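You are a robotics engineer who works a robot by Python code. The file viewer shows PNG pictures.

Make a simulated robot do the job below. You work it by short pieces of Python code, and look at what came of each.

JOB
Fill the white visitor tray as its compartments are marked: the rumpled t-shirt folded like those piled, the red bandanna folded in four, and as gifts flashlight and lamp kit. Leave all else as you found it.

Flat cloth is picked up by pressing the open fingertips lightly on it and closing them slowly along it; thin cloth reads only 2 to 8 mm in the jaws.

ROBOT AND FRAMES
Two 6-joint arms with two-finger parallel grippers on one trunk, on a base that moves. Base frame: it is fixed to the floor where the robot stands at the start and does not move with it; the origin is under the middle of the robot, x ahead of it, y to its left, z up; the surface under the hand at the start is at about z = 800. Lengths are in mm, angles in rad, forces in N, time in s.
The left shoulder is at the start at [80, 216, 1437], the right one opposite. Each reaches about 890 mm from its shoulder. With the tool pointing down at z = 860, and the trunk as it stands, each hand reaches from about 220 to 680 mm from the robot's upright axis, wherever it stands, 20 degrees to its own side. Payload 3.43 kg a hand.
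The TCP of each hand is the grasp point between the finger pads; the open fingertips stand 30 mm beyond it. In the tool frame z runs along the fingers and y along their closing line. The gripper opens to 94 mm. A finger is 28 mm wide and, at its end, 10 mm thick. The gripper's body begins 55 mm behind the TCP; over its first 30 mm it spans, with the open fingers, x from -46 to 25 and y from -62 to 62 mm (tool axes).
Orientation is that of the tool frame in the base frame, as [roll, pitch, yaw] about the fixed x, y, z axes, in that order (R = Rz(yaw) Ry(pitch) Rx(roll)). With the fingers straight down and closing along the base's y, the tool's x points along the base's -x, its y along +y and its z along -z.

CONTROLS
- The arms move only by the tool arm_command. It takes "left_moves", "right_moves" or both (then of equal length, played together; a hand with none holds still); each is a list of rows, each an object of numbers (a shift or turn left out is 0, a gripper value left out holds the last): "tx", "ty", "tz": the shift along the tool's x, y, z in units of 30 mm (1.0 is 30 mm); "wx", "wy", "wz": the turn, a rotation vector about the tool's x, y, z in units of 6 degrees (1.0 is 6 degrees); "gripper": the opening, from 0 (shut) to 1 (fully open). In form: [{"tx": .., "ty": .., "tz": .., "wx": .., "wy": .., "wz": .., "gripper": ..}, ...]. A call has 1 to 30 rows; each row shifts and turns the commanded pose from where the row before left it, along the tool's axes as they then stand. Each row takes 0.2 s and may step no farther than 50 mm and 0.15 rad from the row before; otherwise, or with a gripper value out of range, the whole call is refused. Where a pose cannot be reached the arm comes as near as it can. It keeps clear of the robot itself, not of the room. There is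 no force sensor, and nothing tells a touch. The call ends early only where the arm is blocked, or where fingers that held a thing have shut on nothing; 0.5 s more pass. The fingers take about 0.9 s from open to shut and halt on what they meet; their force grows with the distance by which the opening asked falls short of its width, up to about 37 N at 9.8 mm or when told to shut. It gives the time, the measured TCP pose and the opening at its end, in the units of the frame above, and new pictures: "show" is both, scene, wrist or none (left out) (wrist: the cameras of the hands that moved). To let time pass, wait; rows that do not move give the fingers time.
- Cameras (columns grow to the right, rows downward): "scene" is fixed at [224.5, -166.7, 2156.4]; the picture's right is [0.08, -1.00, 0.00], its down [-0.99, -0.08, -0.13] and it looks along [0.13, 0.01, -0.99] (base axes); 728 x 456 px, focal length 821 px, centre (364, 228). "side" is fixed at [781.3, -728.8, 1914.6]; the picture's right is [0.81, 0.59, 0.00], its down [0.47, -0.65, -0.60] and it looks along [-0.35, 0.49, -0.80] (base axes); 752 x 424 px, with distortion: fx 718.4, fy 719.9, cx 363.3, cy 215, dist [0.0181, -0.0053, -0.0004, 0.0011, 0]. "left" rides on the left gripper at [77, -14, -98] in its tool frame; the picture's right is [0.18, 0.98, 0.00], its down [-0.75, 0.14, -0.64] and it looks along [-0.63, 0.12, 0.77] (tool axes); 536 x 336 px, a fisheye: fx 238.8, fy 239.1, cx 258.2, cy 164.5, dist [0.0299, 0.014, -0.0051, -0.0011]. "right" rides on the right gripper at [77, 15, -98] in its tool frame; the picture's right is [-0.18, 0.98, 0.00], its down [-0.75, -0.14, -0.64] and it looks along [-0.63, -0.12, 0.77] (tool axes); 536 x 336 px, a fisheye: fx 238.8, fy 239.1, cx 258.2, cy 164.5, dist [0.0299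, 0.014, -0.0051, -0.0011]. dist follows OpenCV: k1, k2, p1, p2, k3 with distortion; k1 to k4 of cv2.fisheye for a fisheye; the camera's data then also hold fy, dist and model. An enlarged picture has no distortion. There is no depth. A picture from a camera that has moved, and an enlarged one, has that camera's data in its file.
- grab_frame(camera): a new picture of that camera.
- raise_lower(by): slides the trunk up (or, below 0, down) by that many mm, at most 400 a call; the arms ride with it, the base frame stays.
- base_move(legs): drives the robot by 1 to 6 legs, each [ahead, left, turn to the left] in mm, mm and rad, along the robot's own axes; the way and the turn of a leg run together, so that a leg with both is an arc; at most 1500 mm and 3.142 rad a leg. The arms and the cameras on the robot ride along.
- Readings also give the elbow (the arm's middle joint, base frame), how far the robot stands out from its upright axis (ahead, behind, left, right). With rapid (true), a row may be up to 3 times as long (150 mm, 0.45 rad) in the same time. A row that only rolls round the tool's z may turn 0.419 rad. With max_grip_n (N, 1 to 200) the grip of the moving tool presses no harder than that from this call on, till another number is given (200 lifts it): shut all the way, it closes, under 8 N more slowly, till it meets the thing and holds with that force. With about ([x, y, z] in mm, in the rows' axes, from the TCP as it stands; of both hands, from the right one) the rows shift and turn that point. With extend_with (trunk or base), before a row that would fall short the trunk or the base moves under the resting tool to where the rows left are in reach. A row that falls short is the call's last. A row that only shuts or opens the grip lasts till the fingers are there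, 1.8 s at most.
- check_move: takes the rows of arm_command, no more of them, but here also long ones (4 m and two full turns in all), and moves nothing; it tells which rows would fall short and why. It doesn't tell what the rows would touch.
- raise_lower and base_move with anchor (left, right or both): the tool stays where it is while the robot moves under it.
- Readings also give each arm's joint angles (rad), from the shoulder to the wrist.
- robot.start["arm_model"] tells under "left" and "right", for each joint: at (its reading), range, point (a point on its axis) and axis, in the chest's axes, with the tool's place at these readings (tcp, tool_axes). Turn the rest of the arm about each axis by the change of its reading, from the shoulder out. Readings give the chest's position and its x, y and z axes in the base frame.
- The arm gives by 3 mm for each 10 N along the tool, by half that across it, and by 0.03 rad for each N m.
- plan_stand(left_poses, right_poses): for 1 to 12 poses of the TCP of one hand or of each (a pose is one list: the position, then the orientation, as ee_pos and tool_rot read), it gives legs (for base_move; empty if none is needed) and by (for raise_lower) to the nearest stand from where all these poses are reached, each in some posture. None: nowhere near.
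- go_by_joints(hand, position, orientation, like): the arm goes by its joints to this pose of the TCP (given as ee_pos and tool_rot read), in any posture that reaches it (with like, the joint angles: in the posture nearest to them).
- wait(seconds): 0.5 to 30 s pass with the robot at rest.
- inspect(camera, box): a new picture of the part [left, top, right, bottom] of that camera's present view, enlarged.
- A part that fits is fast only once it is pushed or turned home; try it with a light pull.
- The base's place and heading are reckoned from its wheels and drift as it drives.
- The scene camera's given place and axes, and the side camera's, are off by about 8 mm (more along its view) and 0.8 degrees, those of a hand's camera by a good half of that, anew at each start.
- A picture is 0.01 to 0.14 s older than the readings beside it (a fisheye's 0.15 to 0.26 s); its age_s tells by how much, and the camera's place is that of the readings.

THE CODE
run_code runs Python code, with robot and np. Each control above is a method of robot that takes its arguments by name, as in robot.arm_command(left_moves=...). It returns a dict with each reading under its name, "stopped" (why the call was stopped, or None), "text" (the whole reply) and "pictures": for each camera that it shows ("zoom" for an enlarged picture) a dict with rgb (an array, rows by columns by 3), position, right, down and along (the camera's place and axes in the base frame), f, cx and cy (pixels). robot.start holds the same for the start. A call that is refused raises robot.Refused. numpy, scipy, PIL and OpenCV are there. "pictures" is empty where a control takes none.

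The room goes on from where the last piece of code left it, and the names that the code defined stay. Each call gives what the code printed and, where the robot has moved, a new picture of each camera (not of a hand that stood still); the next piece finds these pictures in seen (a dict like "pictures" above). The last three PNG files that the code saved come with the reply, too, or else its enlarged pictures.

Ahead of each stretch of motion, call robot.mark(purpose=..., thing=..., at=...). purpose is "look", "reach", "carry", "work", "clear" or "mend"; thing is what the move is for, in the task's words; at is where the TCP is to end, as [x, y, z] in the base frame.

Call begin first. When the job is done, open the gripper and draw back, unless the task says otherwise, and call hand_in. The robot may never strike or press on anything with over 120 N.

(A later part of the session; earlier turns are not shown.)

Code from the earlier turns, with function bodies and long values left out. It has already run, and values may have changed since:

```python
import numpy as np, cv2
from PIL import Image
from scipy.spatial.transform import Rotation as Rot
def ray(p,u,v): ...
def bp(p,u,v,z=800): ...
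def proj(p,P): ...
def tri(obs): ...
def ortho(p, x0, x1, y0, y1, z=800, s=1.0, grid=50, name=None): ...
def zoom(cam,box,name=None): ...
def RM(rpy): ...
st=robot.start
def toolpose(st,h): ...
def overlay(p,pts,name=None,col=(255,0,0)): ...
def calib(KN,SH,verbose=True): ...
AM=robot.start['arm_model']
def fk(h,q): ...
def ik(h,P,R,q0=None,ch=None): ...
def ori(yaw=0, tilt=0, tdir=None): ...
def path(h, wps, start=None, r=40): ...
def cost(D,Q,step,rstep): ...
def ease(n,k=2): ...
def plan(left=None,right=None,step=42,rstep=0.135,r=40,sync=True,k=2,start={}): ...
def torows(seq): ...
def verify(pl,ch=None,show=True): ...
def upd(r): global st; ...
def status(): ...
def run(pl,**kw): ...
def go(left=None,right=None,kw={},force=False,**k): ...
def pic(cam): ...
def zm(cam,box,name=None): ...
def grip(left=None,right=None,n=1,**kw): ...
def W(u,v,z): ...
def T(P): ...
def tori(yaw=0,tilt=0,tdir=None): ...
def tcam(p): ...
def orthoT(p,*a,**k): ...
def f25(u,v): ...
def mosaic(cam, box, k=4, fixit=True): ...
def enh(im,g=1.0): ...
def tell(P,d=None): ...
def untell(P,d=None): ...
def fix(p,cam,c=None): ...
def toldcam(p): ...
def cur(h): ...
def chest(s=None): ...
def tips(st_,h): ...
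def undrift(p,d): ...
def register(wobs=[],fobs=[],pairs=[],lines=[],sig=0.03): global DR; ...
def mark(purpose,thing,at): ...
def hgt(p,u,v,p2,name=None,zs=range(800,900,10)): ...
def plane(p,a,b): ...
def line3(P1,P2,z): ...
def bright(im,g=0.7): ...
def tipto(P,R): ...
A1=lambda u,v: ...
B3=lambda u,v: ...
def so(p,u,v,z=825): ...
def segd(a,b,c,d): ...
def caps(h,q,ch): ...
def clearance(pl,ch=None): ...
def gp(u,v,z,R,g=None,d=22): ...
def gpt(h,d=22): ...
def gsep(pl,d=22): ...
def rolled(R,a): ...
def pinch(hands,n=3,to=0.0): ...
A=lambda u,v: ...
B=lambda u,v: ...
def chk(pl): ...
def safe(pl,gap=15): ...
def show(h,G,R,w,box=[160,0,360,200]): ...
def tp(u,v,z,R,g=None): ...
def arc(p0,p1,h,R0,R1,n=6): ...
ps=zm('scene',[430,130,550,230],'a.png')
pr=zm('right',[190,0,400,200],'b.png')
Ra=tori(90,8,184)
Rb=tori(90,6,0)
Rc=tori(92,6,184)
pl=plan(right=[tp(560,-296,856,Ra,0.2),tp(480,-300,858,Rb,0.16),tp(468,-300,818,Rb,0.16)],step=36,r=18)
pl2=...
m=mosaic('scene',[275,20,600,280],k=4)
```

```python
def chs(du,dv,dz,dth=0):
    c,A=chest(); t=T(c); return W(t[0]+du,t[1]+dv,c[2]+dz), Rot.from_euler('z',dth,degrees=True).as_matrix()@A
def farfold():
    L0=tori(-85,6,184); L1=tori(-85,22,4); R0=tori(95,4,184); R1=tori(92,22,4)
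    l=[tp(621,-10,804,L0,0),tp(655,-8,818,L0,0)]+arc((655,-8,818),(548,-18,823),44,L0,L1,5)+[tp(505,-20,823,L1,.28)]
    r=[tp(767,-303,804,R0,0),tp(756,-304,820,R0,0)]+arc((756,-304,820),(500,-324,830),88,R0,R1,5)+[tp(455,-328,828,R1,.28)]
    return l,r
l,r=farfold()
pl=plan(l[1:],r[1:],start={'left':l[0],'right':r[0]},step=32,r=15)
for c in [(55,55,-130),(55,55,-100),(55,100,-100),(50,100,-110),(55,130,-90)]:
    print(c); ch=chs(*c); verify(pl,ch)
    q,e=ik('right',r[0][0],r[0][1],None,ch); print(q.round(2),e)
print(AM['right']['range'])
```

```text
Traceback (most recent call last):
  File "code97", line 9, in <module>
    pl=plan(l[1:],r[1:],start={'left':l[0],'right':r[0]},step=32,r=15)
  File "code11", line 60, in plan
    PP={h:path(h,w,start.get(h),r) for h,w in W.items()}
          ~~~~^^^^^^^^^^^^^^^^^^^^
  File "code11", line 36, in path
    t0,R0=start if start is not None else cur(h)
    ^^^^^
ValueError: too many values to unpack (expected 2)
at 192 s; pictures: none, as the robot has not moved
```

```python
pl=plan(l[1:],r[1:],start={'left':l[0][:2],'right':r[0][:2]},step=32,r=15)
for c in [(55,55,-130),(55,55,-100),(55,100,-100),(50,100,-110),(55,130,-90)]:
    print(c); ch=chs(*c); verify(pl,ch)
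    q,e=ik('right',r[0][0],r[0][1],None,ch); print(q.round(2),e)
print(AM['right']['range'])
```

```text
(55, 55, -130)
left rows 16 maxerr 8.6 bad [0, 3, 4, 5, 6, 7, 8] qmin [-0.12 -0.25  0.    1.47 -0.08 -2.01 -1.45] qmax [-0.01  0.43  0.    2.29  0.01 -1.66 -1.36] dq 0.11 elbow end [121.   2. 932.]
right rows 16 maxerr 18.4 bad [6, 7, 8, 9, 10, 11] qmin [-0.43 -0.32  0.    0.42 -0.12 -2.01 -1.47] qmax [-0.22  0.99  0.    2.35  0.01 -1.48 -1.23] dq 0.3 elbow end [  34. -461.  937.]
[-0.22  0.99  0.    0.42  0.01 -1.48 -1.47] 2.9101637259778973e-13
(55, 55, -100)
left rows 16 maxerr 0.0 bad [] qmin [-0.12 -0.28  0.    1.4  -0.08 -1.96 -1.45] qmax [-0.01  0.42  0.    2.21  0.01 -1.55 -1.35] dq 0.11 elbow end [111.   5. 964.]
right rows 16 maxerr 257.5 bad [0, 1, 3, 4, 5, 6, 7, 8, 9, 10, 11, 12, 13, 14, 15, 16] qmin [-0.55  0.9   0.    0.03 -0.29 -1.66 -1.47] qmax [-0.22  1.23  0.    0.22  0.01 -1.26 -0.87] dq 0.18 elbow end [ 393. -320. 1127.]
[-0.22  1.04  0.    0.22  0.01 -1.31 -1.47] 6.047659098379655
(55, 100, -100)
left rows 16 maxerr 0.0 bad [] qmin [-0.29 -0.25  0.    1.39 -0.14 -1.96 -1.36] qmax [-0.1   0.43  0.    2.19  0.02 -1.58 -1.19] dq 0.11 elbow end [131.  55. 962.]
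right rows 16 maxerr 267.5 bad [2, 3, 4, 5, 6, 7, 8, 9, 10, 11, 12, 13, 14, 15, 16] qmin [-0.29  0.91  0.    0.03 -0.14 -1.67 -1.54] qmax [-0.15  1.23  0.    0.22  0.   -1.24 -1.24] dq 0.17 elbow end [ 421. -351. 1129.]
[-0.15  1.04  0.    0.22  0.   -1.32 -1.54] 1.443540027483993
(50, 100, -110)
left rows 16 maxerr 0.0 bad [] qmin [-0.29 -0.23  0.    1.39 -0.14 -1.98 -1.36] qmax [-0.1   0.45  0.    2.2   0.02 -1.61 -1.2 ] dq 0.11 elbow end [133.  52. 951.]
right rows 16 maxerr 268.9 bad [2, 3, 4, 5, 6, 7, 8, 9, 10, 11, 12, 13, 14, 15, 16] qmin [-0.28  0.93  0.    0.03 -0.12 -1.69 -1.54] qmax [-0.14  1.24  0.    0.22  0.   -1.27 -1.27] dq 0.15 elbow end [ 421. -354. 1126.]
[-0.14  1.06  0.    0.22  0.   -1.34 -1.54] 1.7762561783265751
(55, 130, -90)
left rows 16 maxerr 0.0 bad [] qmin [-0.4  -0.23  0.    1.34 -0.18 -1.93 -1.3 ] qmax [-0.16  0.44  0.    2.13  0.03 -1.57 -1.09] dq 0.11 elbow end [145.  85. 971.]
right rows 16 maxerr 266.0 bad [0, 2, 3, 4, 5, 6, 7, 8, 9, 10, 11, 12, 13, 14, 15, 16] qmin [-0.1   0.89  0.    0.03  0.   -1.65 -1.59] qmax [-0.09  1.21  0.    0.22  0.01 -1.25 -1.54] dq 0.11 elbow end [ 424. -384. 1134.]
[-0.1   1.03  0.    0.22  0.   -1.3  -1.59] 2.5947109821934817
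[[-1.8675, 1.8675], [-0.455, 2.16421], [0.0, 0.0], [0.03491, 2.56563], [-2.86234, 2.86234], [-2.00713, 2.00713], [-3.00197, 3.00197]]
at 192 s; pictures: none, as the robot has not moved
```

```python
def farfold():
    L0=tori(-85,6,184); L1=tori(-85,8,4); R0=tori(95,3,184); R1=tori(92,4,4)
    l=[tp(621,-10,804,L0,0),tp(655,-8,818,L0,0)]+arc((655,-8,818),(548,-18,823),44,L0,L1,5)+[tp(505,-20,823,L1,.28)]
    r=[tp(767,-303,804,R0,0),tp(756,-304,820,R0,0)]+arc((756,-304,820),(500,-324,830),85,R0,R1,5)+[tp(455,-328,828,R1,.28)]
    return l,r
l,r=farfold()
pl=plan(l[1:],r[1:],start={'left':l[0][:2],'right':r[0][:2]},step=32,r=15)
for c in [(55,55,-130),(55,55,-122),(52,70,-125)]:
    print(c); ch=chs(*c); verify(pl,ch)
    q,e=ik('right',r[0][0],r[0][1],None,ch); print(q.round(2),e)
    for h in ('left','right'):
        p,R=cur(h); q,e=ik(h,p+W(c[0],c[1],0)-W(0,0,0),R,None,ch); print(h,q.round(2),round(e,2))
print(st['text'][-900:])
```

```text
(55, 55, -130)
left rows 15 maxerr 24.0 bad [0, 3, 4, 5, 6, 7, 8, 9, 10, 11] qmin [-0.08 -0.08  0.    1.47 -0.03 -2.01 -1.45] qmax [-0.01  0.44  0.    2.18  0.01 -1.95 -1.39] dq 0.09 elbow end [180. -14. 928.]
right rows 15 maxerr 45.1 bad [6, 7, 8, 9, 10, 11, 12, 13, 14, 15] qmin [-0.35 -0.12  0.    0.51 -0.02 -2.01 -1.47] qmax [-0.22  0.95  0.    2.23  0.01 -1.51 -1.29] dq 0.24 elbow end [ 102. -441.  928.]
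[-0.22  0.95  0.    0.51  0.01 -1.51 -1.47] 2.3455407155719874e-12
left [ 0.39  0.3   0.    1.86  0.21 -2.01 -1.65] 10.94
right [-0.32  0.67  0.    1.24  0.03 -2.01 -1.3 ] 6.48
(55, 55, -122)
left rows 15 maxerr 19.5 bad [4, 5, 6, 7, 8, 9, 10, 11] qmin [-0.08 -0.09  0.    1.45 -0.03 -2.01 -1.45] qmax [-0.01  0.43  0.    2.16  0.01 -1.93 -1.39] dq 0.09 elbow end [177. -13. 936.]
right rows 15 maxerr 40.8 bad [6, 7, 8, 9, 10, 11, 12, 13, 14, 15] qmin [-0.35 -0.12  0.    0.44 -0.02 -2.01 -1.47] qmax [-0.22  0.97  0.    2.21  0.01 -1.46 -1.29] dq 0.25 elbow end [ 103. -440.  936.]
[-0.22  0.97  0.    0.44  0.01 -1.46 -1.47] 3.558306476204238e-09
left [ 0.39  0.3   0.    1.85  0.2  -2.01 -1.65] 6.61
right [-0.32  0.67  0.    1.23  0.03 -2.01 -1.3 ] 1.53
(52, 70, -125)
left rows 15 maxerr 20.4 bad [3, 4, 5, 6, 7, 8, 9, 10, 11] qmin [-0.13 -0.08  0.    1.44 -0.03 -2.01 -1.42] qmax [-0.04  0.45  0.    2.16  0.02 -1.94 -1.34] dq 0.09 elbow end [182.   0. 933.]
right rows 15 maxerr 42.5 bad [6, 7, 8, 9, 10, 11, 12, 13, 14, 15] qmin [-0.3  -0.13  0.    0.46 -0.02 -2.01 -1.49] qmax [-0.19  0.96  0.    2.22  0.01 -1.48 -1.34] dq 0.25 elbow end [ 100. -425.  933.]
[-0.19  0.96  0.    0.46  0.01 -1.48 -1.49] 5.558530157211357e-10
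left [ 0.39  0.3   0.    1.85  0.2  -2.01 -1.65] 8.23
right [-0.32  0.67  0.    1.24  0.03 -2.01 -1.3 ] 3.39
time: 191.8
left_ee_pos: [538.0, 29.6, 909.2]
left_tool_rot: [3.009, 0.159, 1.651]
left_gripper_width: 38.3
left_joint angles: [0.387, 0.216, 0.0, 1.576, 0.183, -1.688, -1.724]
left_elbow: [202.0, -27.0, 1076.0]
right_ee_pos: [575.9, -370.2, 905.3]
right_tool_rot: [3.032, -0.004, -1.623]
right_gripper_width: 28.1
right_joint angles: [-0.318, 0.651, 0.0, 0.887, 0.024, -1.644, -1.311]
right_elbow: [289.0, -435.0, 1157.0]
right joints allow a turn about the tool's z of: [4.189, -1.571]
trunk travel left (down, up): [-754.0, 86.0]
robot x, y, heading: [-12.3, -262.8, -0.109]
stands out: [670.0, 360.0, 470.0, 380.0]
chest position: [-10.7, -263.3, 1422.3]
chest axes: [[0.9938, -0.1112, -0.0002], [0.1112, 0.9938, -0.0001], [0.0002, 0.0, 1.0]]
at 192 s; pictures: none, as the robot has not moved
```

```python
def minlean(h,u,v,z,yaw,ch,lim=-1.97,tdir=4,lo=-10):
    for t in range(lo,60,2):
        R=tori(yaw,t,tdir); p=tp(u,v,z,R)[0]; q,e=ik(h,p,R,[0,0.3,0,1.5,0,-1.7,-1.4 if abs(yaw)>45 else 0],ch)
        if e<1 and q[5]>lim: return t,q.round(2)
    return None
LP=[(621,-10,804),(655,-8,818),(645,-10,845),(604,-14,864),(560,-17,850),(548,-18,823),(505,-20,823),(490,-20,870)]
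RP=[(767,-303,804),(752,-304,835),(705,-308,890),(628,-314,912),(545,-320,888),(500,-324,830),(455,-328,828),(445,-328,870)]
for c in [(55,80,-112),(55,55,-120)]:
    ch=chs(*c); print(c)
    for p in LP: print('L',p,minlean('left',*p,-85,ch))
    for p in RP: print('R',p,minlean('right',*p,95,ch))
```

```text
(55, 80, -112)
L (621, -10, 804) (-6, array([-0.07,  0.35,  0.  ,  1.51,  0.02, -1.96, -1.39]))
L (655, -8, 818) (-8, array([-0.05,  0.47,  0.  ,  1.36,  0.02, -1.97, -1.4 ]))
L (645, -10, 845) (2, array([-0.07,  0.35,  0.  ,  1.64, -0.01, -1.96, -1.39]))
L (604, -14, 864) (10, array([-0.11,  0.18,  0.  ,  1.94, -0.04, -1.95, -1.37]))
L (560, -17, 850) (10, array([-0.13,  0.06,  0.  ,  2.05, -0.04, -1.94, -1.35]))
L (548, -18, 823) (4, array([-0.12,  0.06,  0.  ,  1.96, -0.02, -1.96, -1.34]))
L (505, -20, 823) (6, array([-0.16, -0.07,  0.  ,  2.11, -0.03, -1.94, -1.31]))
L (490, -20, 870) (14, array([-0.2 , -0.15,  0.  ,  2.33, -0.07, -1.95, -1.3 ]))
R (767, -303, 804) (-4, array([-0.18,  1.03,  0.  ,  0.29,  0.01, -1.38, -1.51]))
R (752, -304, 835) (-10, array([-0.18,  1.03,  0.  ,  0.38,  0.01, -1.58, -1.51]))
R (705, -308, 890) (0, array([-0.19,  0.62,  0.  ,  1.34,  0.  , -1.96, -1.5 ]))
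R (628, -314, 912) (16, array([-0.22,  0.28,  0.  ,  1.96, -0.04, -1.96, -1.48]))
R (545, -320, 888) (16, array([-0.25,  0.04,  0.  ,  2.19, -0.05, -1.95, -1.46]))
R (500, -324, 830) (6, array([-0.25, -0.04,  0.  ,  2.1 , -0.02, -1.96, -1.44]))
R (455, -328, 828) (6, array([-0.27, -0.17,  0.  ,  2.22, -0.02, -1.95, -1.42]))
R (445, -328, 870) (14, array([-0.31, -0.24,  0.  ,  2.41, -0.05, -1.93, -1.4 ]))
(55, 55, -120)
L (621, -10, 804) (-4, array([-0.01,  0.33,  0.  ,  1.57,  0.01, -1.97, -1.44]))
L (655, -8, 818) (-4, array([-0.01,  0.43,  0.  ,  1.46,  0.01, -1.96, -1.45]))
L (645, -10, 845) (4, array([-0.02,  0.33,  0.  ,  1.7 , -0.01, -1.96, -1.44]))
L (604, -14, 864) (12, array([-0.04,  0.16,  0.  ,  1.99, -0.03, -1.94, -1.43]))
L (560, -17, 850) (10, array([-0.06,  0.06,  0.  ,  2.08, -0.03, -1.96, -1.41]))
L (548, -18, 823) (6, array([-0.06,  0.04,  0.  ,  2.01, -0.02, -1.95, -1.41]))
L (505, -20, 823) (6, array([-0.08, -0.07,  0.  ,  2.14, -0.02, -1.96, -1.39]))
L (490, -20, 870) (14, array([-0.1 , -0.15,  0.  ,  2.36, -0.05, -1.97, -1.38]))
R (767, -303, 804) (-4, array([-0.22,  1.07,  0.  ,  0.22,  0.01, -1.36, -1.47]))
R (752, -304, 835) (-10, array([-0.21,  1.06,  0.  ,  0.33,  0.02, -1.57, -1.47]))
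R (705, -308, 890) (2, array([-0.23,  0.62,  0.  ,  1.37, -0.01, -1.96, -1.45]))
R (628, -314, 912) (18, array([-0.28,  0.28,  0.  ,  1.97, -0.06, -1.94, -1.43]))
R (545, -320, 888) (18, array([-0.33,  0.04,  0.  ,  2.2 , -0.08, -1.94, -1.39]))
R (500, -324, 830) (8, array([-0.33, -0.04,  0.  ,  2.12, -0.03, -1.95, -1.37]))
R (455, -328, 828) (8, array([-0.37, -0.16,  0.  ,  2.24, -0.04, -1.94, -1.33]))
R (445, -328, 870) (14, array([-0.41, -0.2 ,  0.  ,  2.4 , -0.08, -1.97, -1.32]))
at 192 s; pictures: none, as the robot has not moved
```

```python
mark('reach','t-shirt far side',W(767,-303,834))
c,A=chest(); d=A.T@(W(55,80,0)-W(0,0,0)); print(d)
r_=robot.base_move(legs=[[float(d[0]),float(d[1]),0.0]],anchor='both'); upd(r_); print(r_['stopped']); print(T(chest()[0]))
L0=tori(-85,4,184); R0=tori(95,2,184)
pl=plan([tp(621,-10,955,tori(-85,4,4),0.45)],[tp(762,-303,955,tori(95,0,0),0.45)])
print(safe(pl))
if safe(pl): run(pl)
```

```text
[53.00953585 81.33280812  0.01234497]
None
[  88.77279524 -183.75330699 1422.3       ]
True
left at [612.85150884 -87.02186445 984.7       ] err [ 0.   0.1 -0.2] rot err 0.002 w 41.2
right at [ 718.90238785 -395.37768337  984.7       ] err [ 0.5  0.1 -0.3] rot err 0.005 w 42.2
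at 196 s; pictures: scene, right, left, side
```

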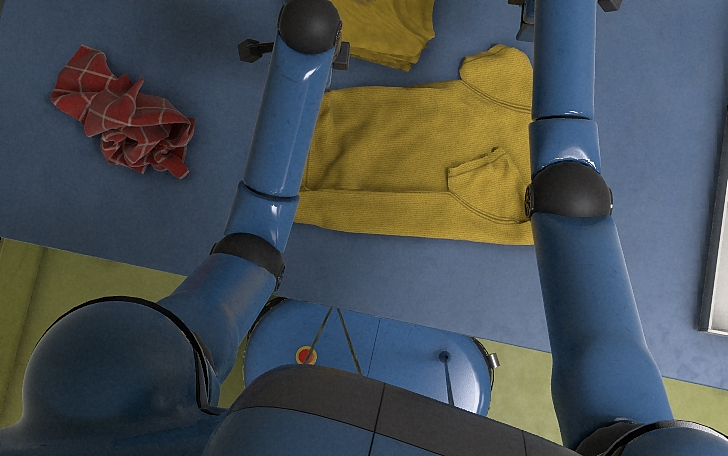

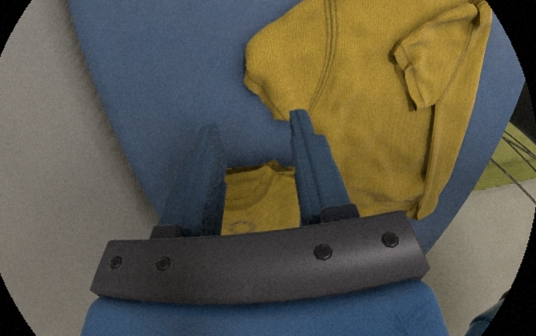

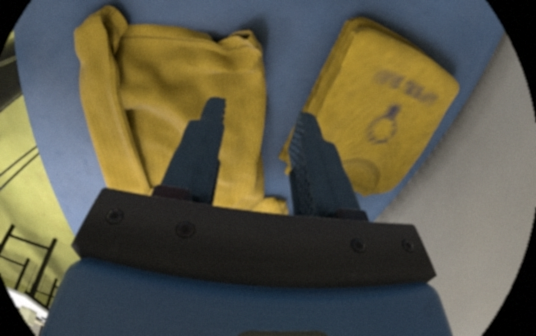

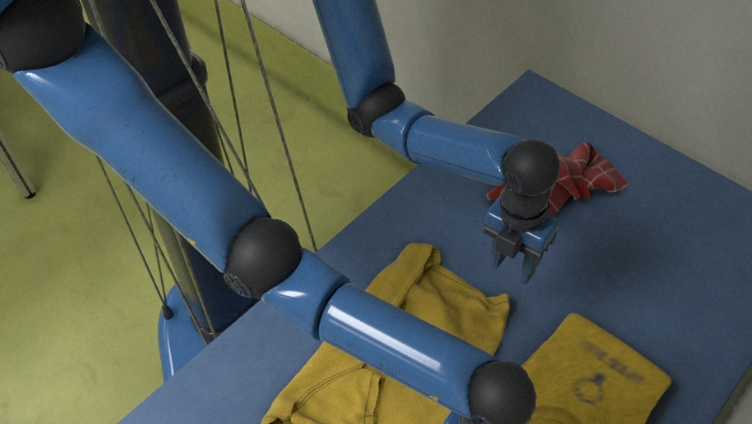

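```python
r_=robot.raise_lower(by=-115); upd(r_); print(r_['stopped']); status()
pL=pic('left'); pR=pic('right')
Image.fromarray(orthoT(pL,540,720,-110,70,z=808,s=4,grid=20)).save('a.png')
Image.fromarray(orthoT(pR,660,840,-400,-220,z=806,s=4,grid=20)).save('b.png')
m=mosaic('scene',[275,20,600,280],k=4); Image.fromarray(enh(orthoT(m,370,830,-480,50,z=810,s=2,grid=50))).save('c.png')
```

```text
None
left [612.64785081 -87.11418673 870.4       ] z [ 0.07 -0.01 -1.  ] y [ 1.   -0.04  0.07] w 41.2 q [-0.072, 0.267, 0.0, 1.763, -0.01, -1.96, -1.391]
right [ 718.59119676 -395.6660583   870.3       ] z [-0.  0. -1.] y [-1.    0.04  0.  ] w 42.2 q [-0.183, 0.806, 0.0, 0.857, 0.003, -1.665, -1.494]
t 198.0 base [49.5, -192.5, -0.112] chest [50.2, -192.0, 1307.0]
at 198 s; pictures: scene, right, left, side, a.png, b.png, c.png
```

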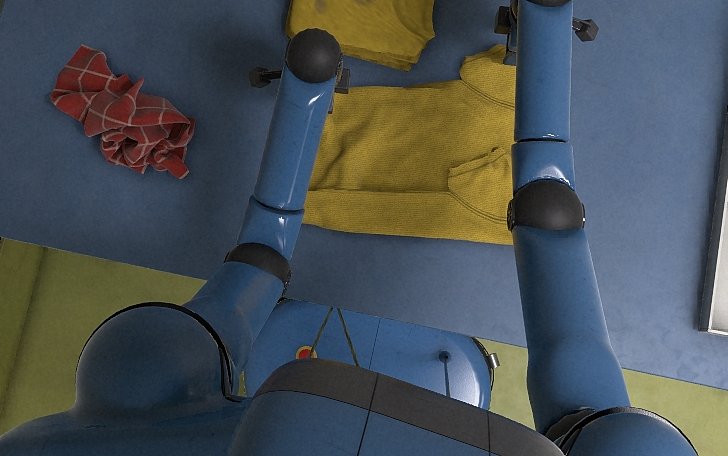

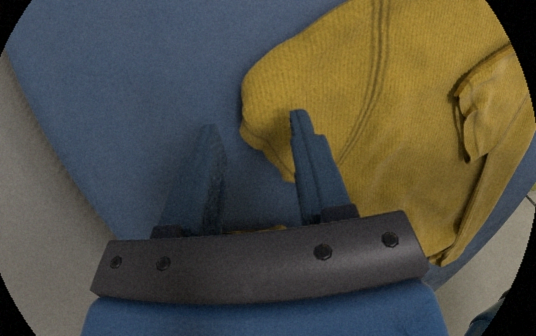

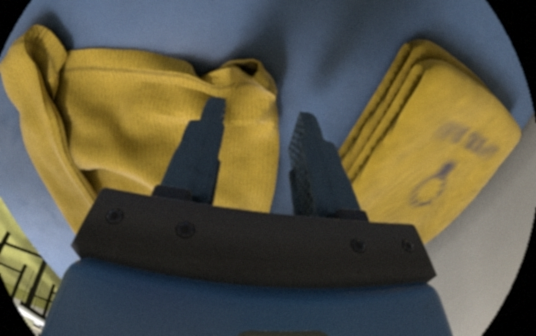

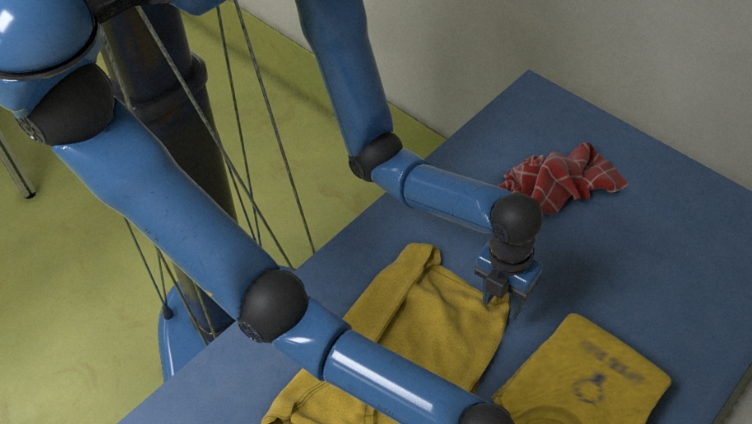

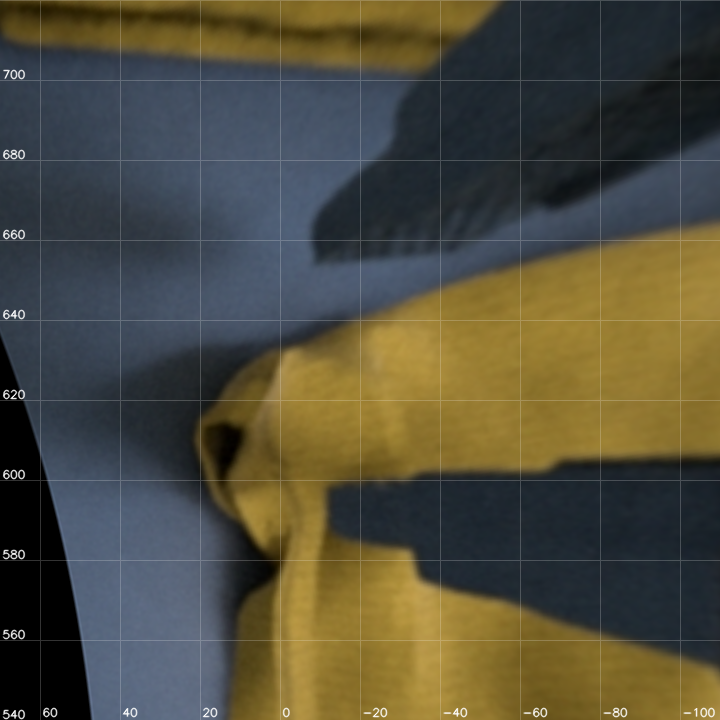

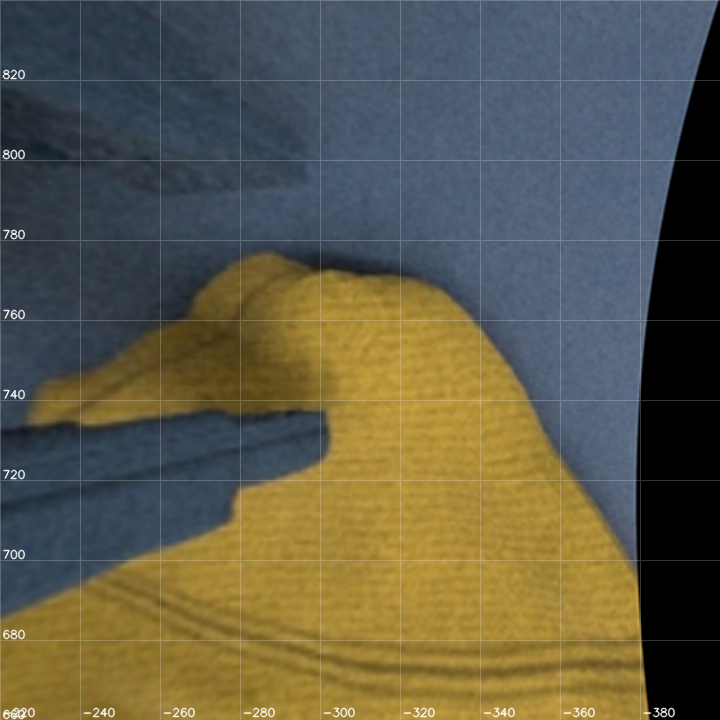

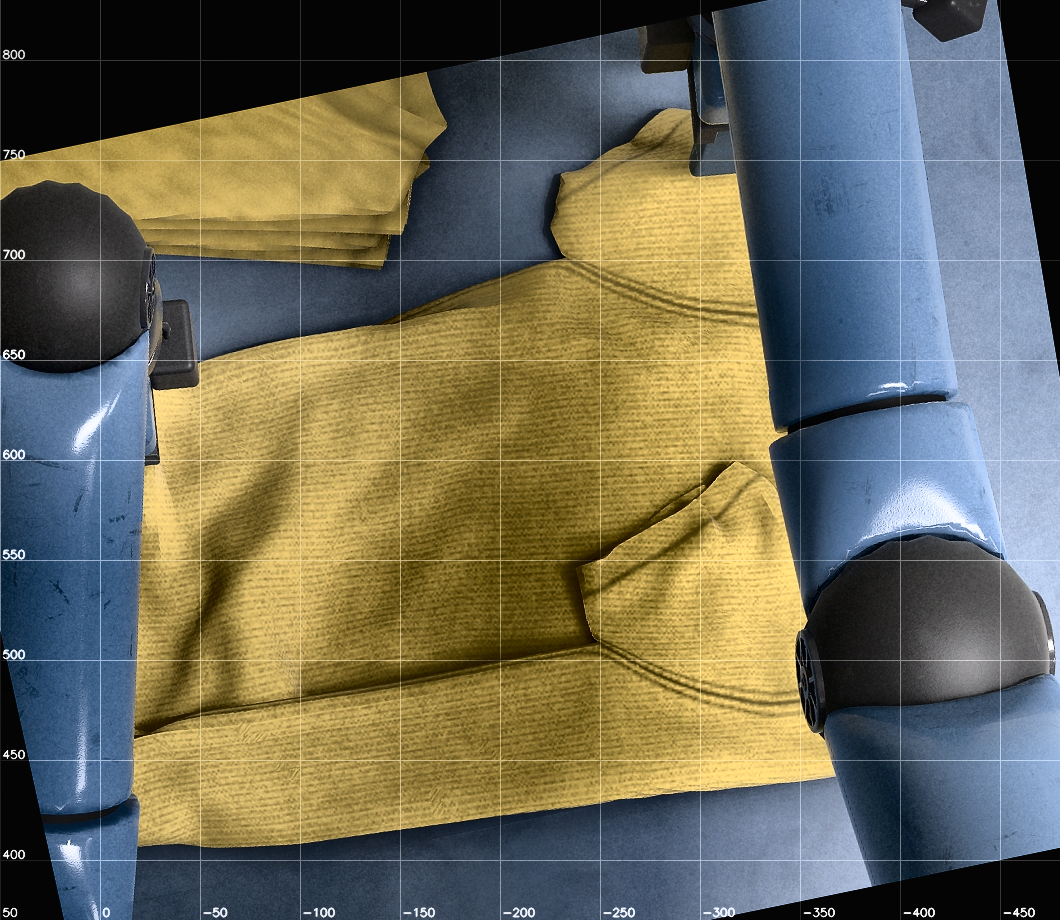

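```python
L0=tori(-80,3,184); R0=tori(95,2,184)
pl=plan([tp(627,-12,804,L0,0.45)],[tp(763,-303,804,R0,0.45)],step=18)
print(safe(pl))
if safe(pl):
    run(pl); pinch(['left','right'],n=3)
Image.fromarray(np.hstack([pic('left')['rgb'],pic('right')['rgb']])).resize((1608,504)).save('a.png')
```

```text
True
left at [622.07633381 -89.17421301 833.6       ] err [-0.1  0.9 -0.4] rot err 0.002 w 41.2
right at [ 720.58975019 -395.74211217  834.1       ] err [ 0.2 -0.1  0.1] rot err 0.006 w 42.2
pinch None 210.7 3.0 4.6 [628.2 -11.7 833.9] [ 764.2 -302.8  834.6]
at 211 s; pictures: scene, right, left, side, a.png
```

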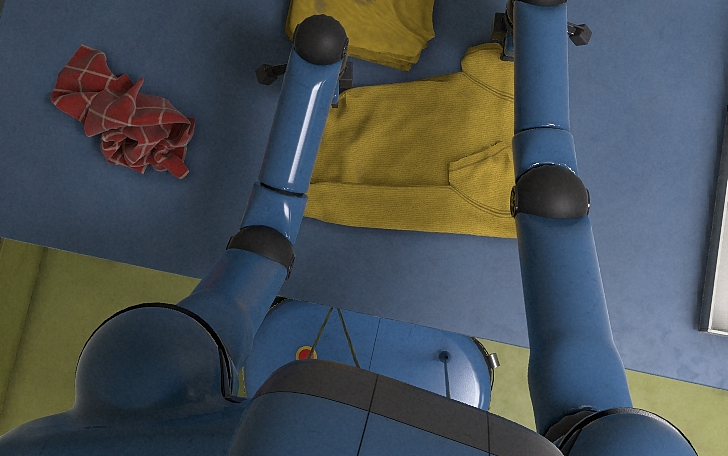

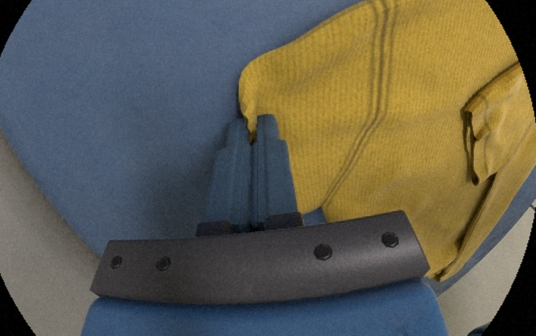

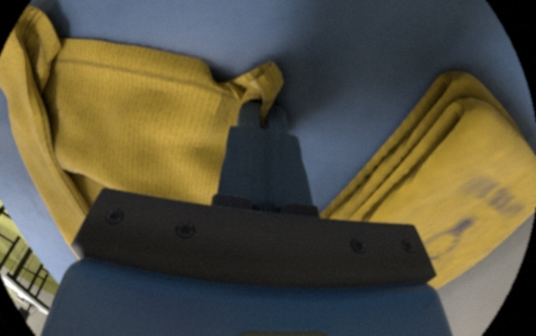

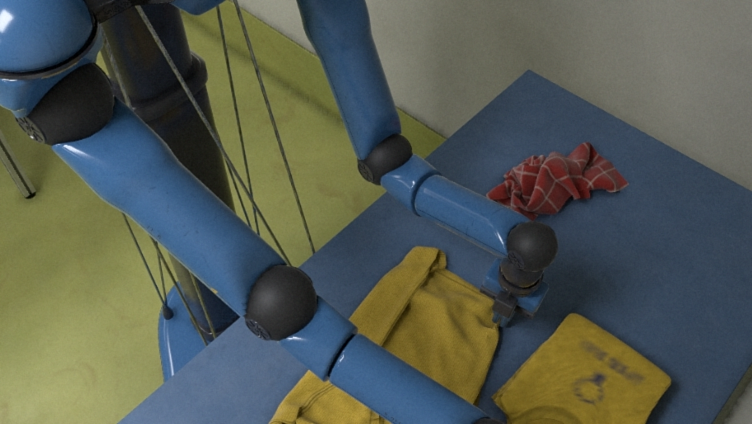

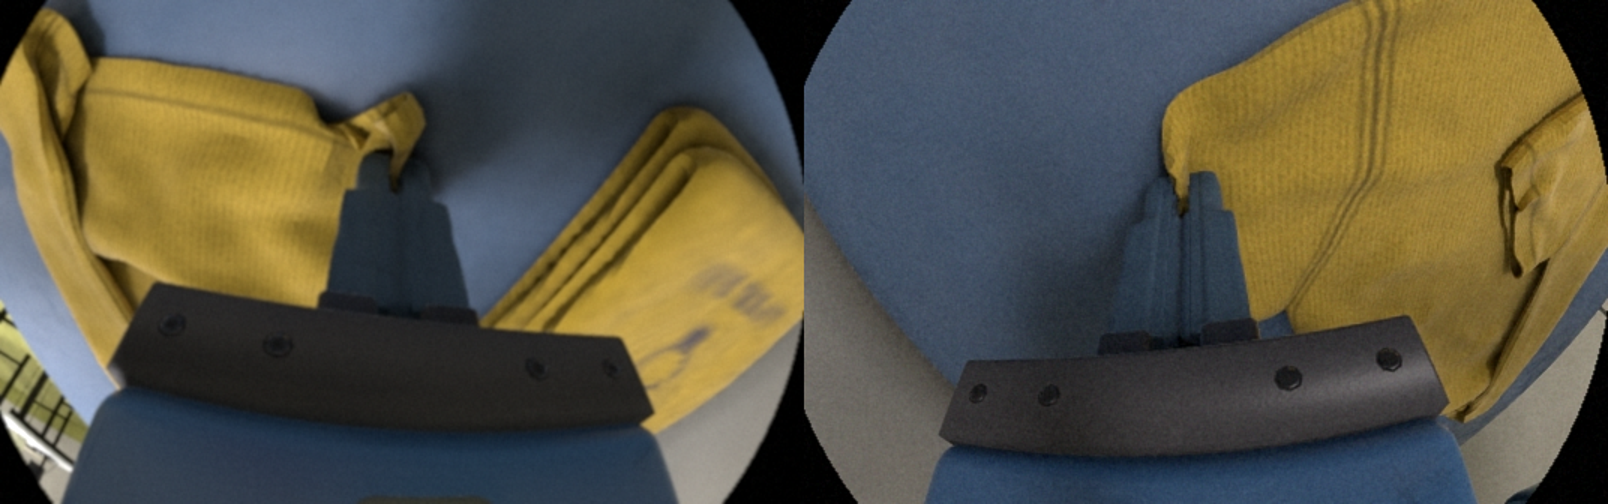

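```python
pL=pic('left')
Image.fromarray(enh(orthoT(pL,390,680,-130,70,z=810,s=3.2,grid=20))).save('a.png')
zm('left',[170,20,320,140],'b.png')
m=mosaic('scene',[275,20,600,280],k=4); Image.fromarray(enh(orthoT(m,370,830,-480,50,z=810,s=2,grid=50))).save('c.png')
```

```text
at 211 s; pictures: a.png, b.png, c.png
```

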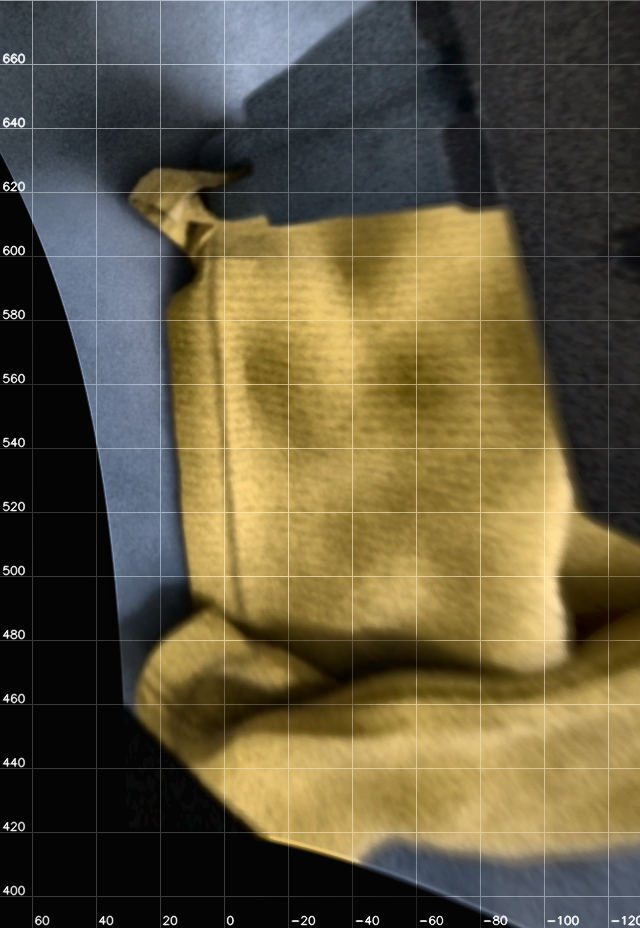

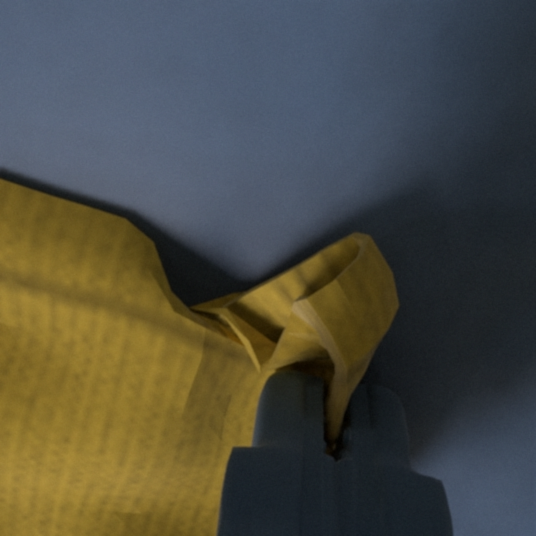

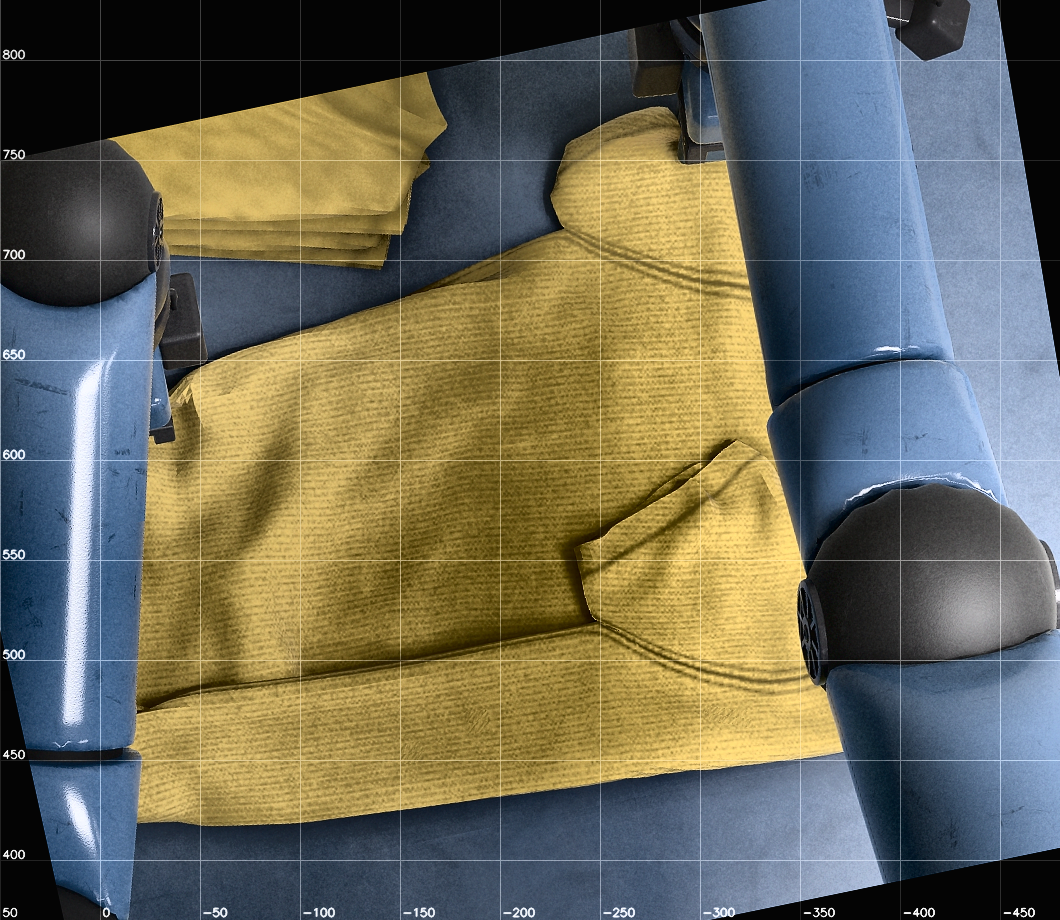

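```python
mark('work','t-shirt far side',W(520,-325,860))
pl=plan([tp(650,-8,822,tori(-80,0,4),0),tp(657,-8,850,tori(-82,6,4),0)],[tp(755,-304,832,tori(95,0,4),0),tp(735,-306,872,tori(95,4,4),0)],step=22,r=12)
ok=safe(pl); print(ok)
if ok: run(pl)
pL=pic('left'); ps_=zm('side',[400,240,580,400],'b.png')
m=mosaic('scene',[275,20,600,280],k=3); Image.fromarray(enh(orthoT(m,370,830,-480,50,z=810,s=2,grid=50))).save('c.png')
Image.fromarray(pL['rgb']).resize((1072,672)).save('a.png')
```

```text
True
left at [648.07654186 -89.66327491 878.9       ] err [ 0.3 -0.1 -0.9] rot err 0.003 w 3.0
right at [ 688.7090203  -394.62898068  900.8       ] err [-0.4  0.4 -1.1] rot err 0.004 w 4.6
at 213 s; pictures: scene, right, left, side, b.png, c.png, a.png
```

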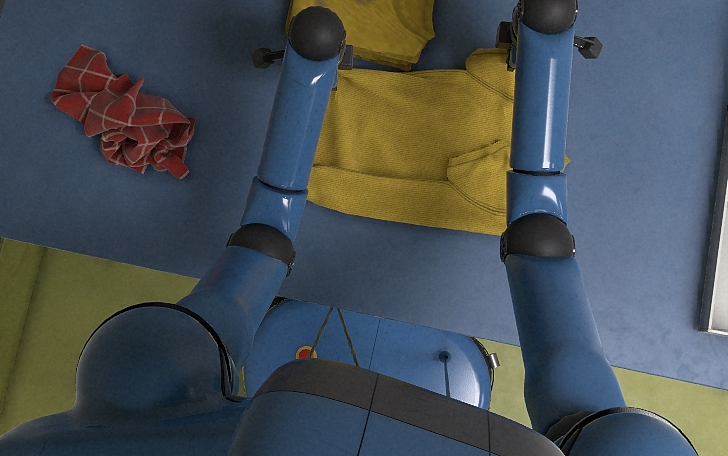

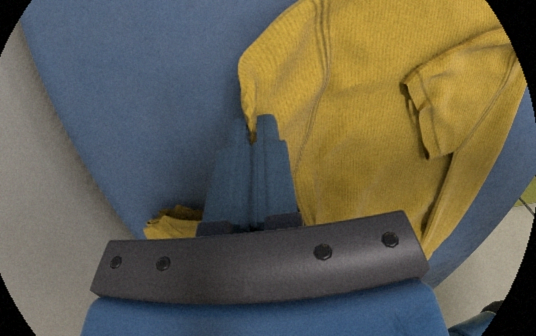

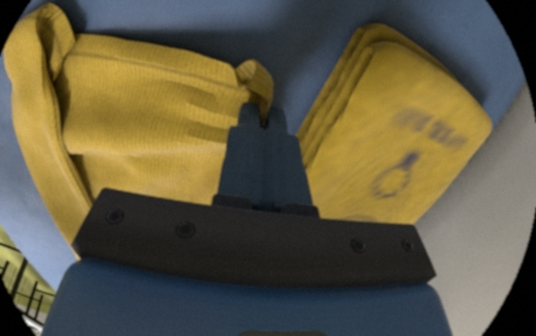

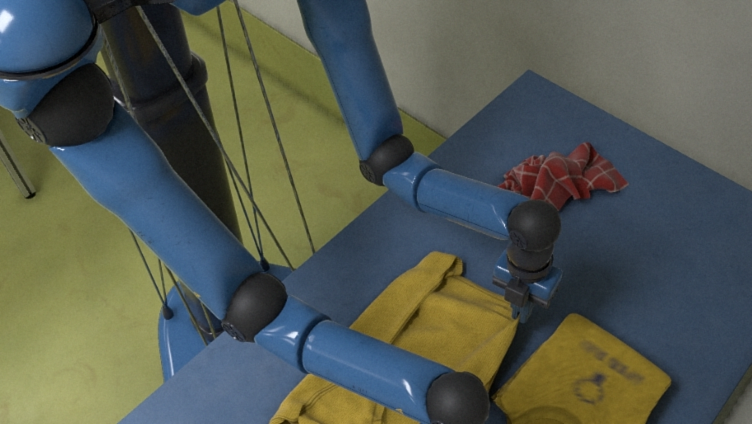

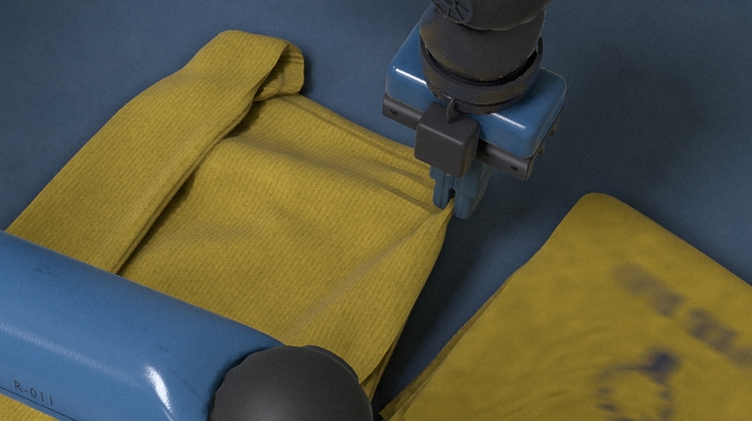

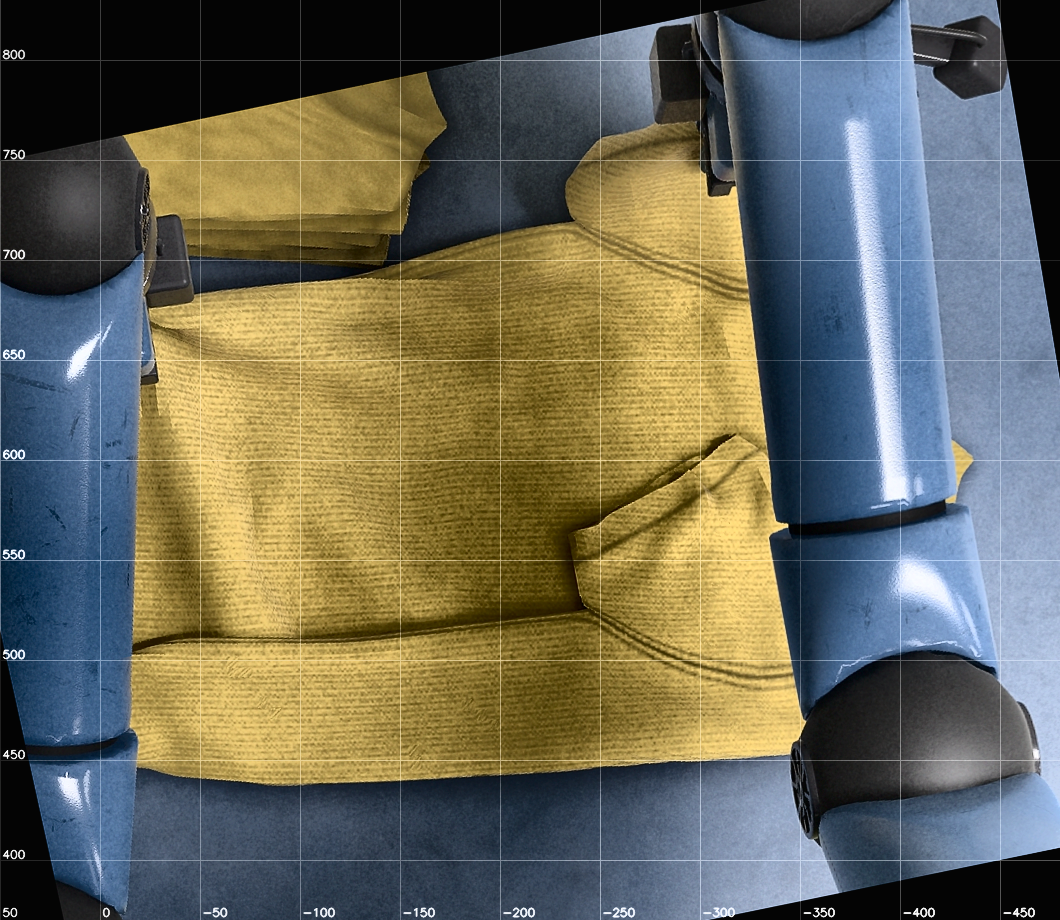

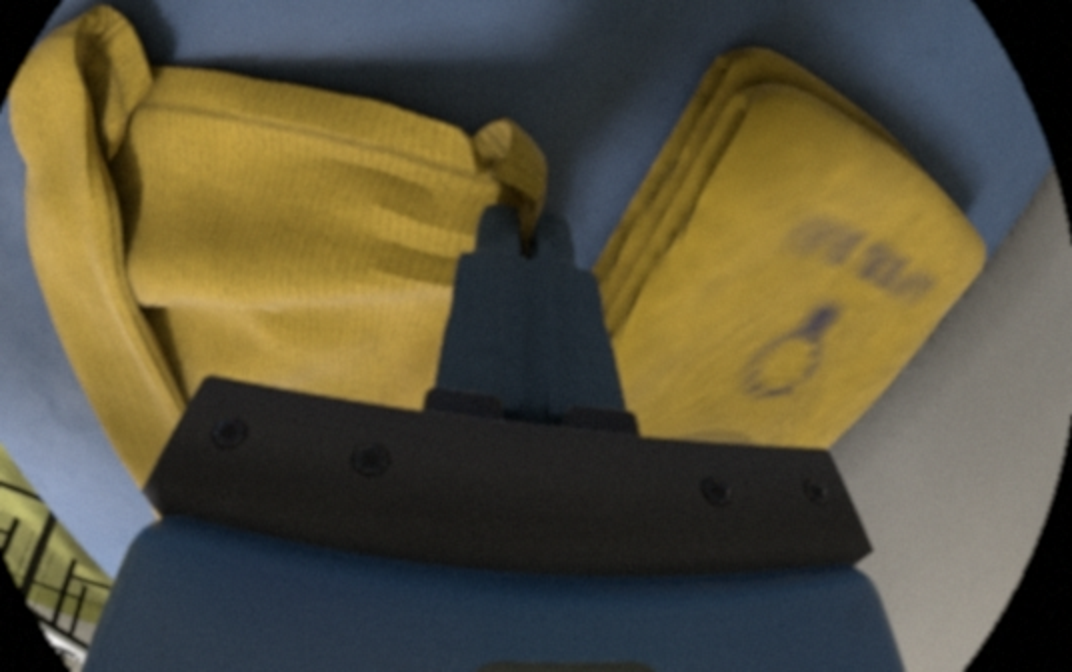

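```python
pl=plan([tp(640,-9,864,tori(-84,10,4),0),tp(610,-10,868,tori(-86,14,4),0)],[tp(695,-309,900,tori(95,10,4),0),tp(625,-313,908,tori(94,19,4),0)],step=28,r=20)
ok=safe(pl); print(ok)
if ok: run(pl)
pL=pic('left'); ps_=zm('side',[400,240,580,400],'b.png')
m=mosaic('scene',[275,20,600,280],k=3); Image.fromarray(enh(orthoT(m,370,830,-480,50,z=810,s=2,grid=50))).save('c.png')
Image.fromarray(np.hstack([pL['rgb'],pic('right')['rgb']])).resize((1608,504)).save('a.png')
```

```text
True
left at [597.02004948 -84.91832114 898.        ] err [0.3 0.5 0.9] rot err 0.004 w 3.0
right at [ 571.28154061 -387.85867692  935.8       ] err [-0.1 -0.  -0.6] rot err 0.004 w 4.6
at 215 s; pictures: scene, right, left, side, b.png, c.png, a.png
```

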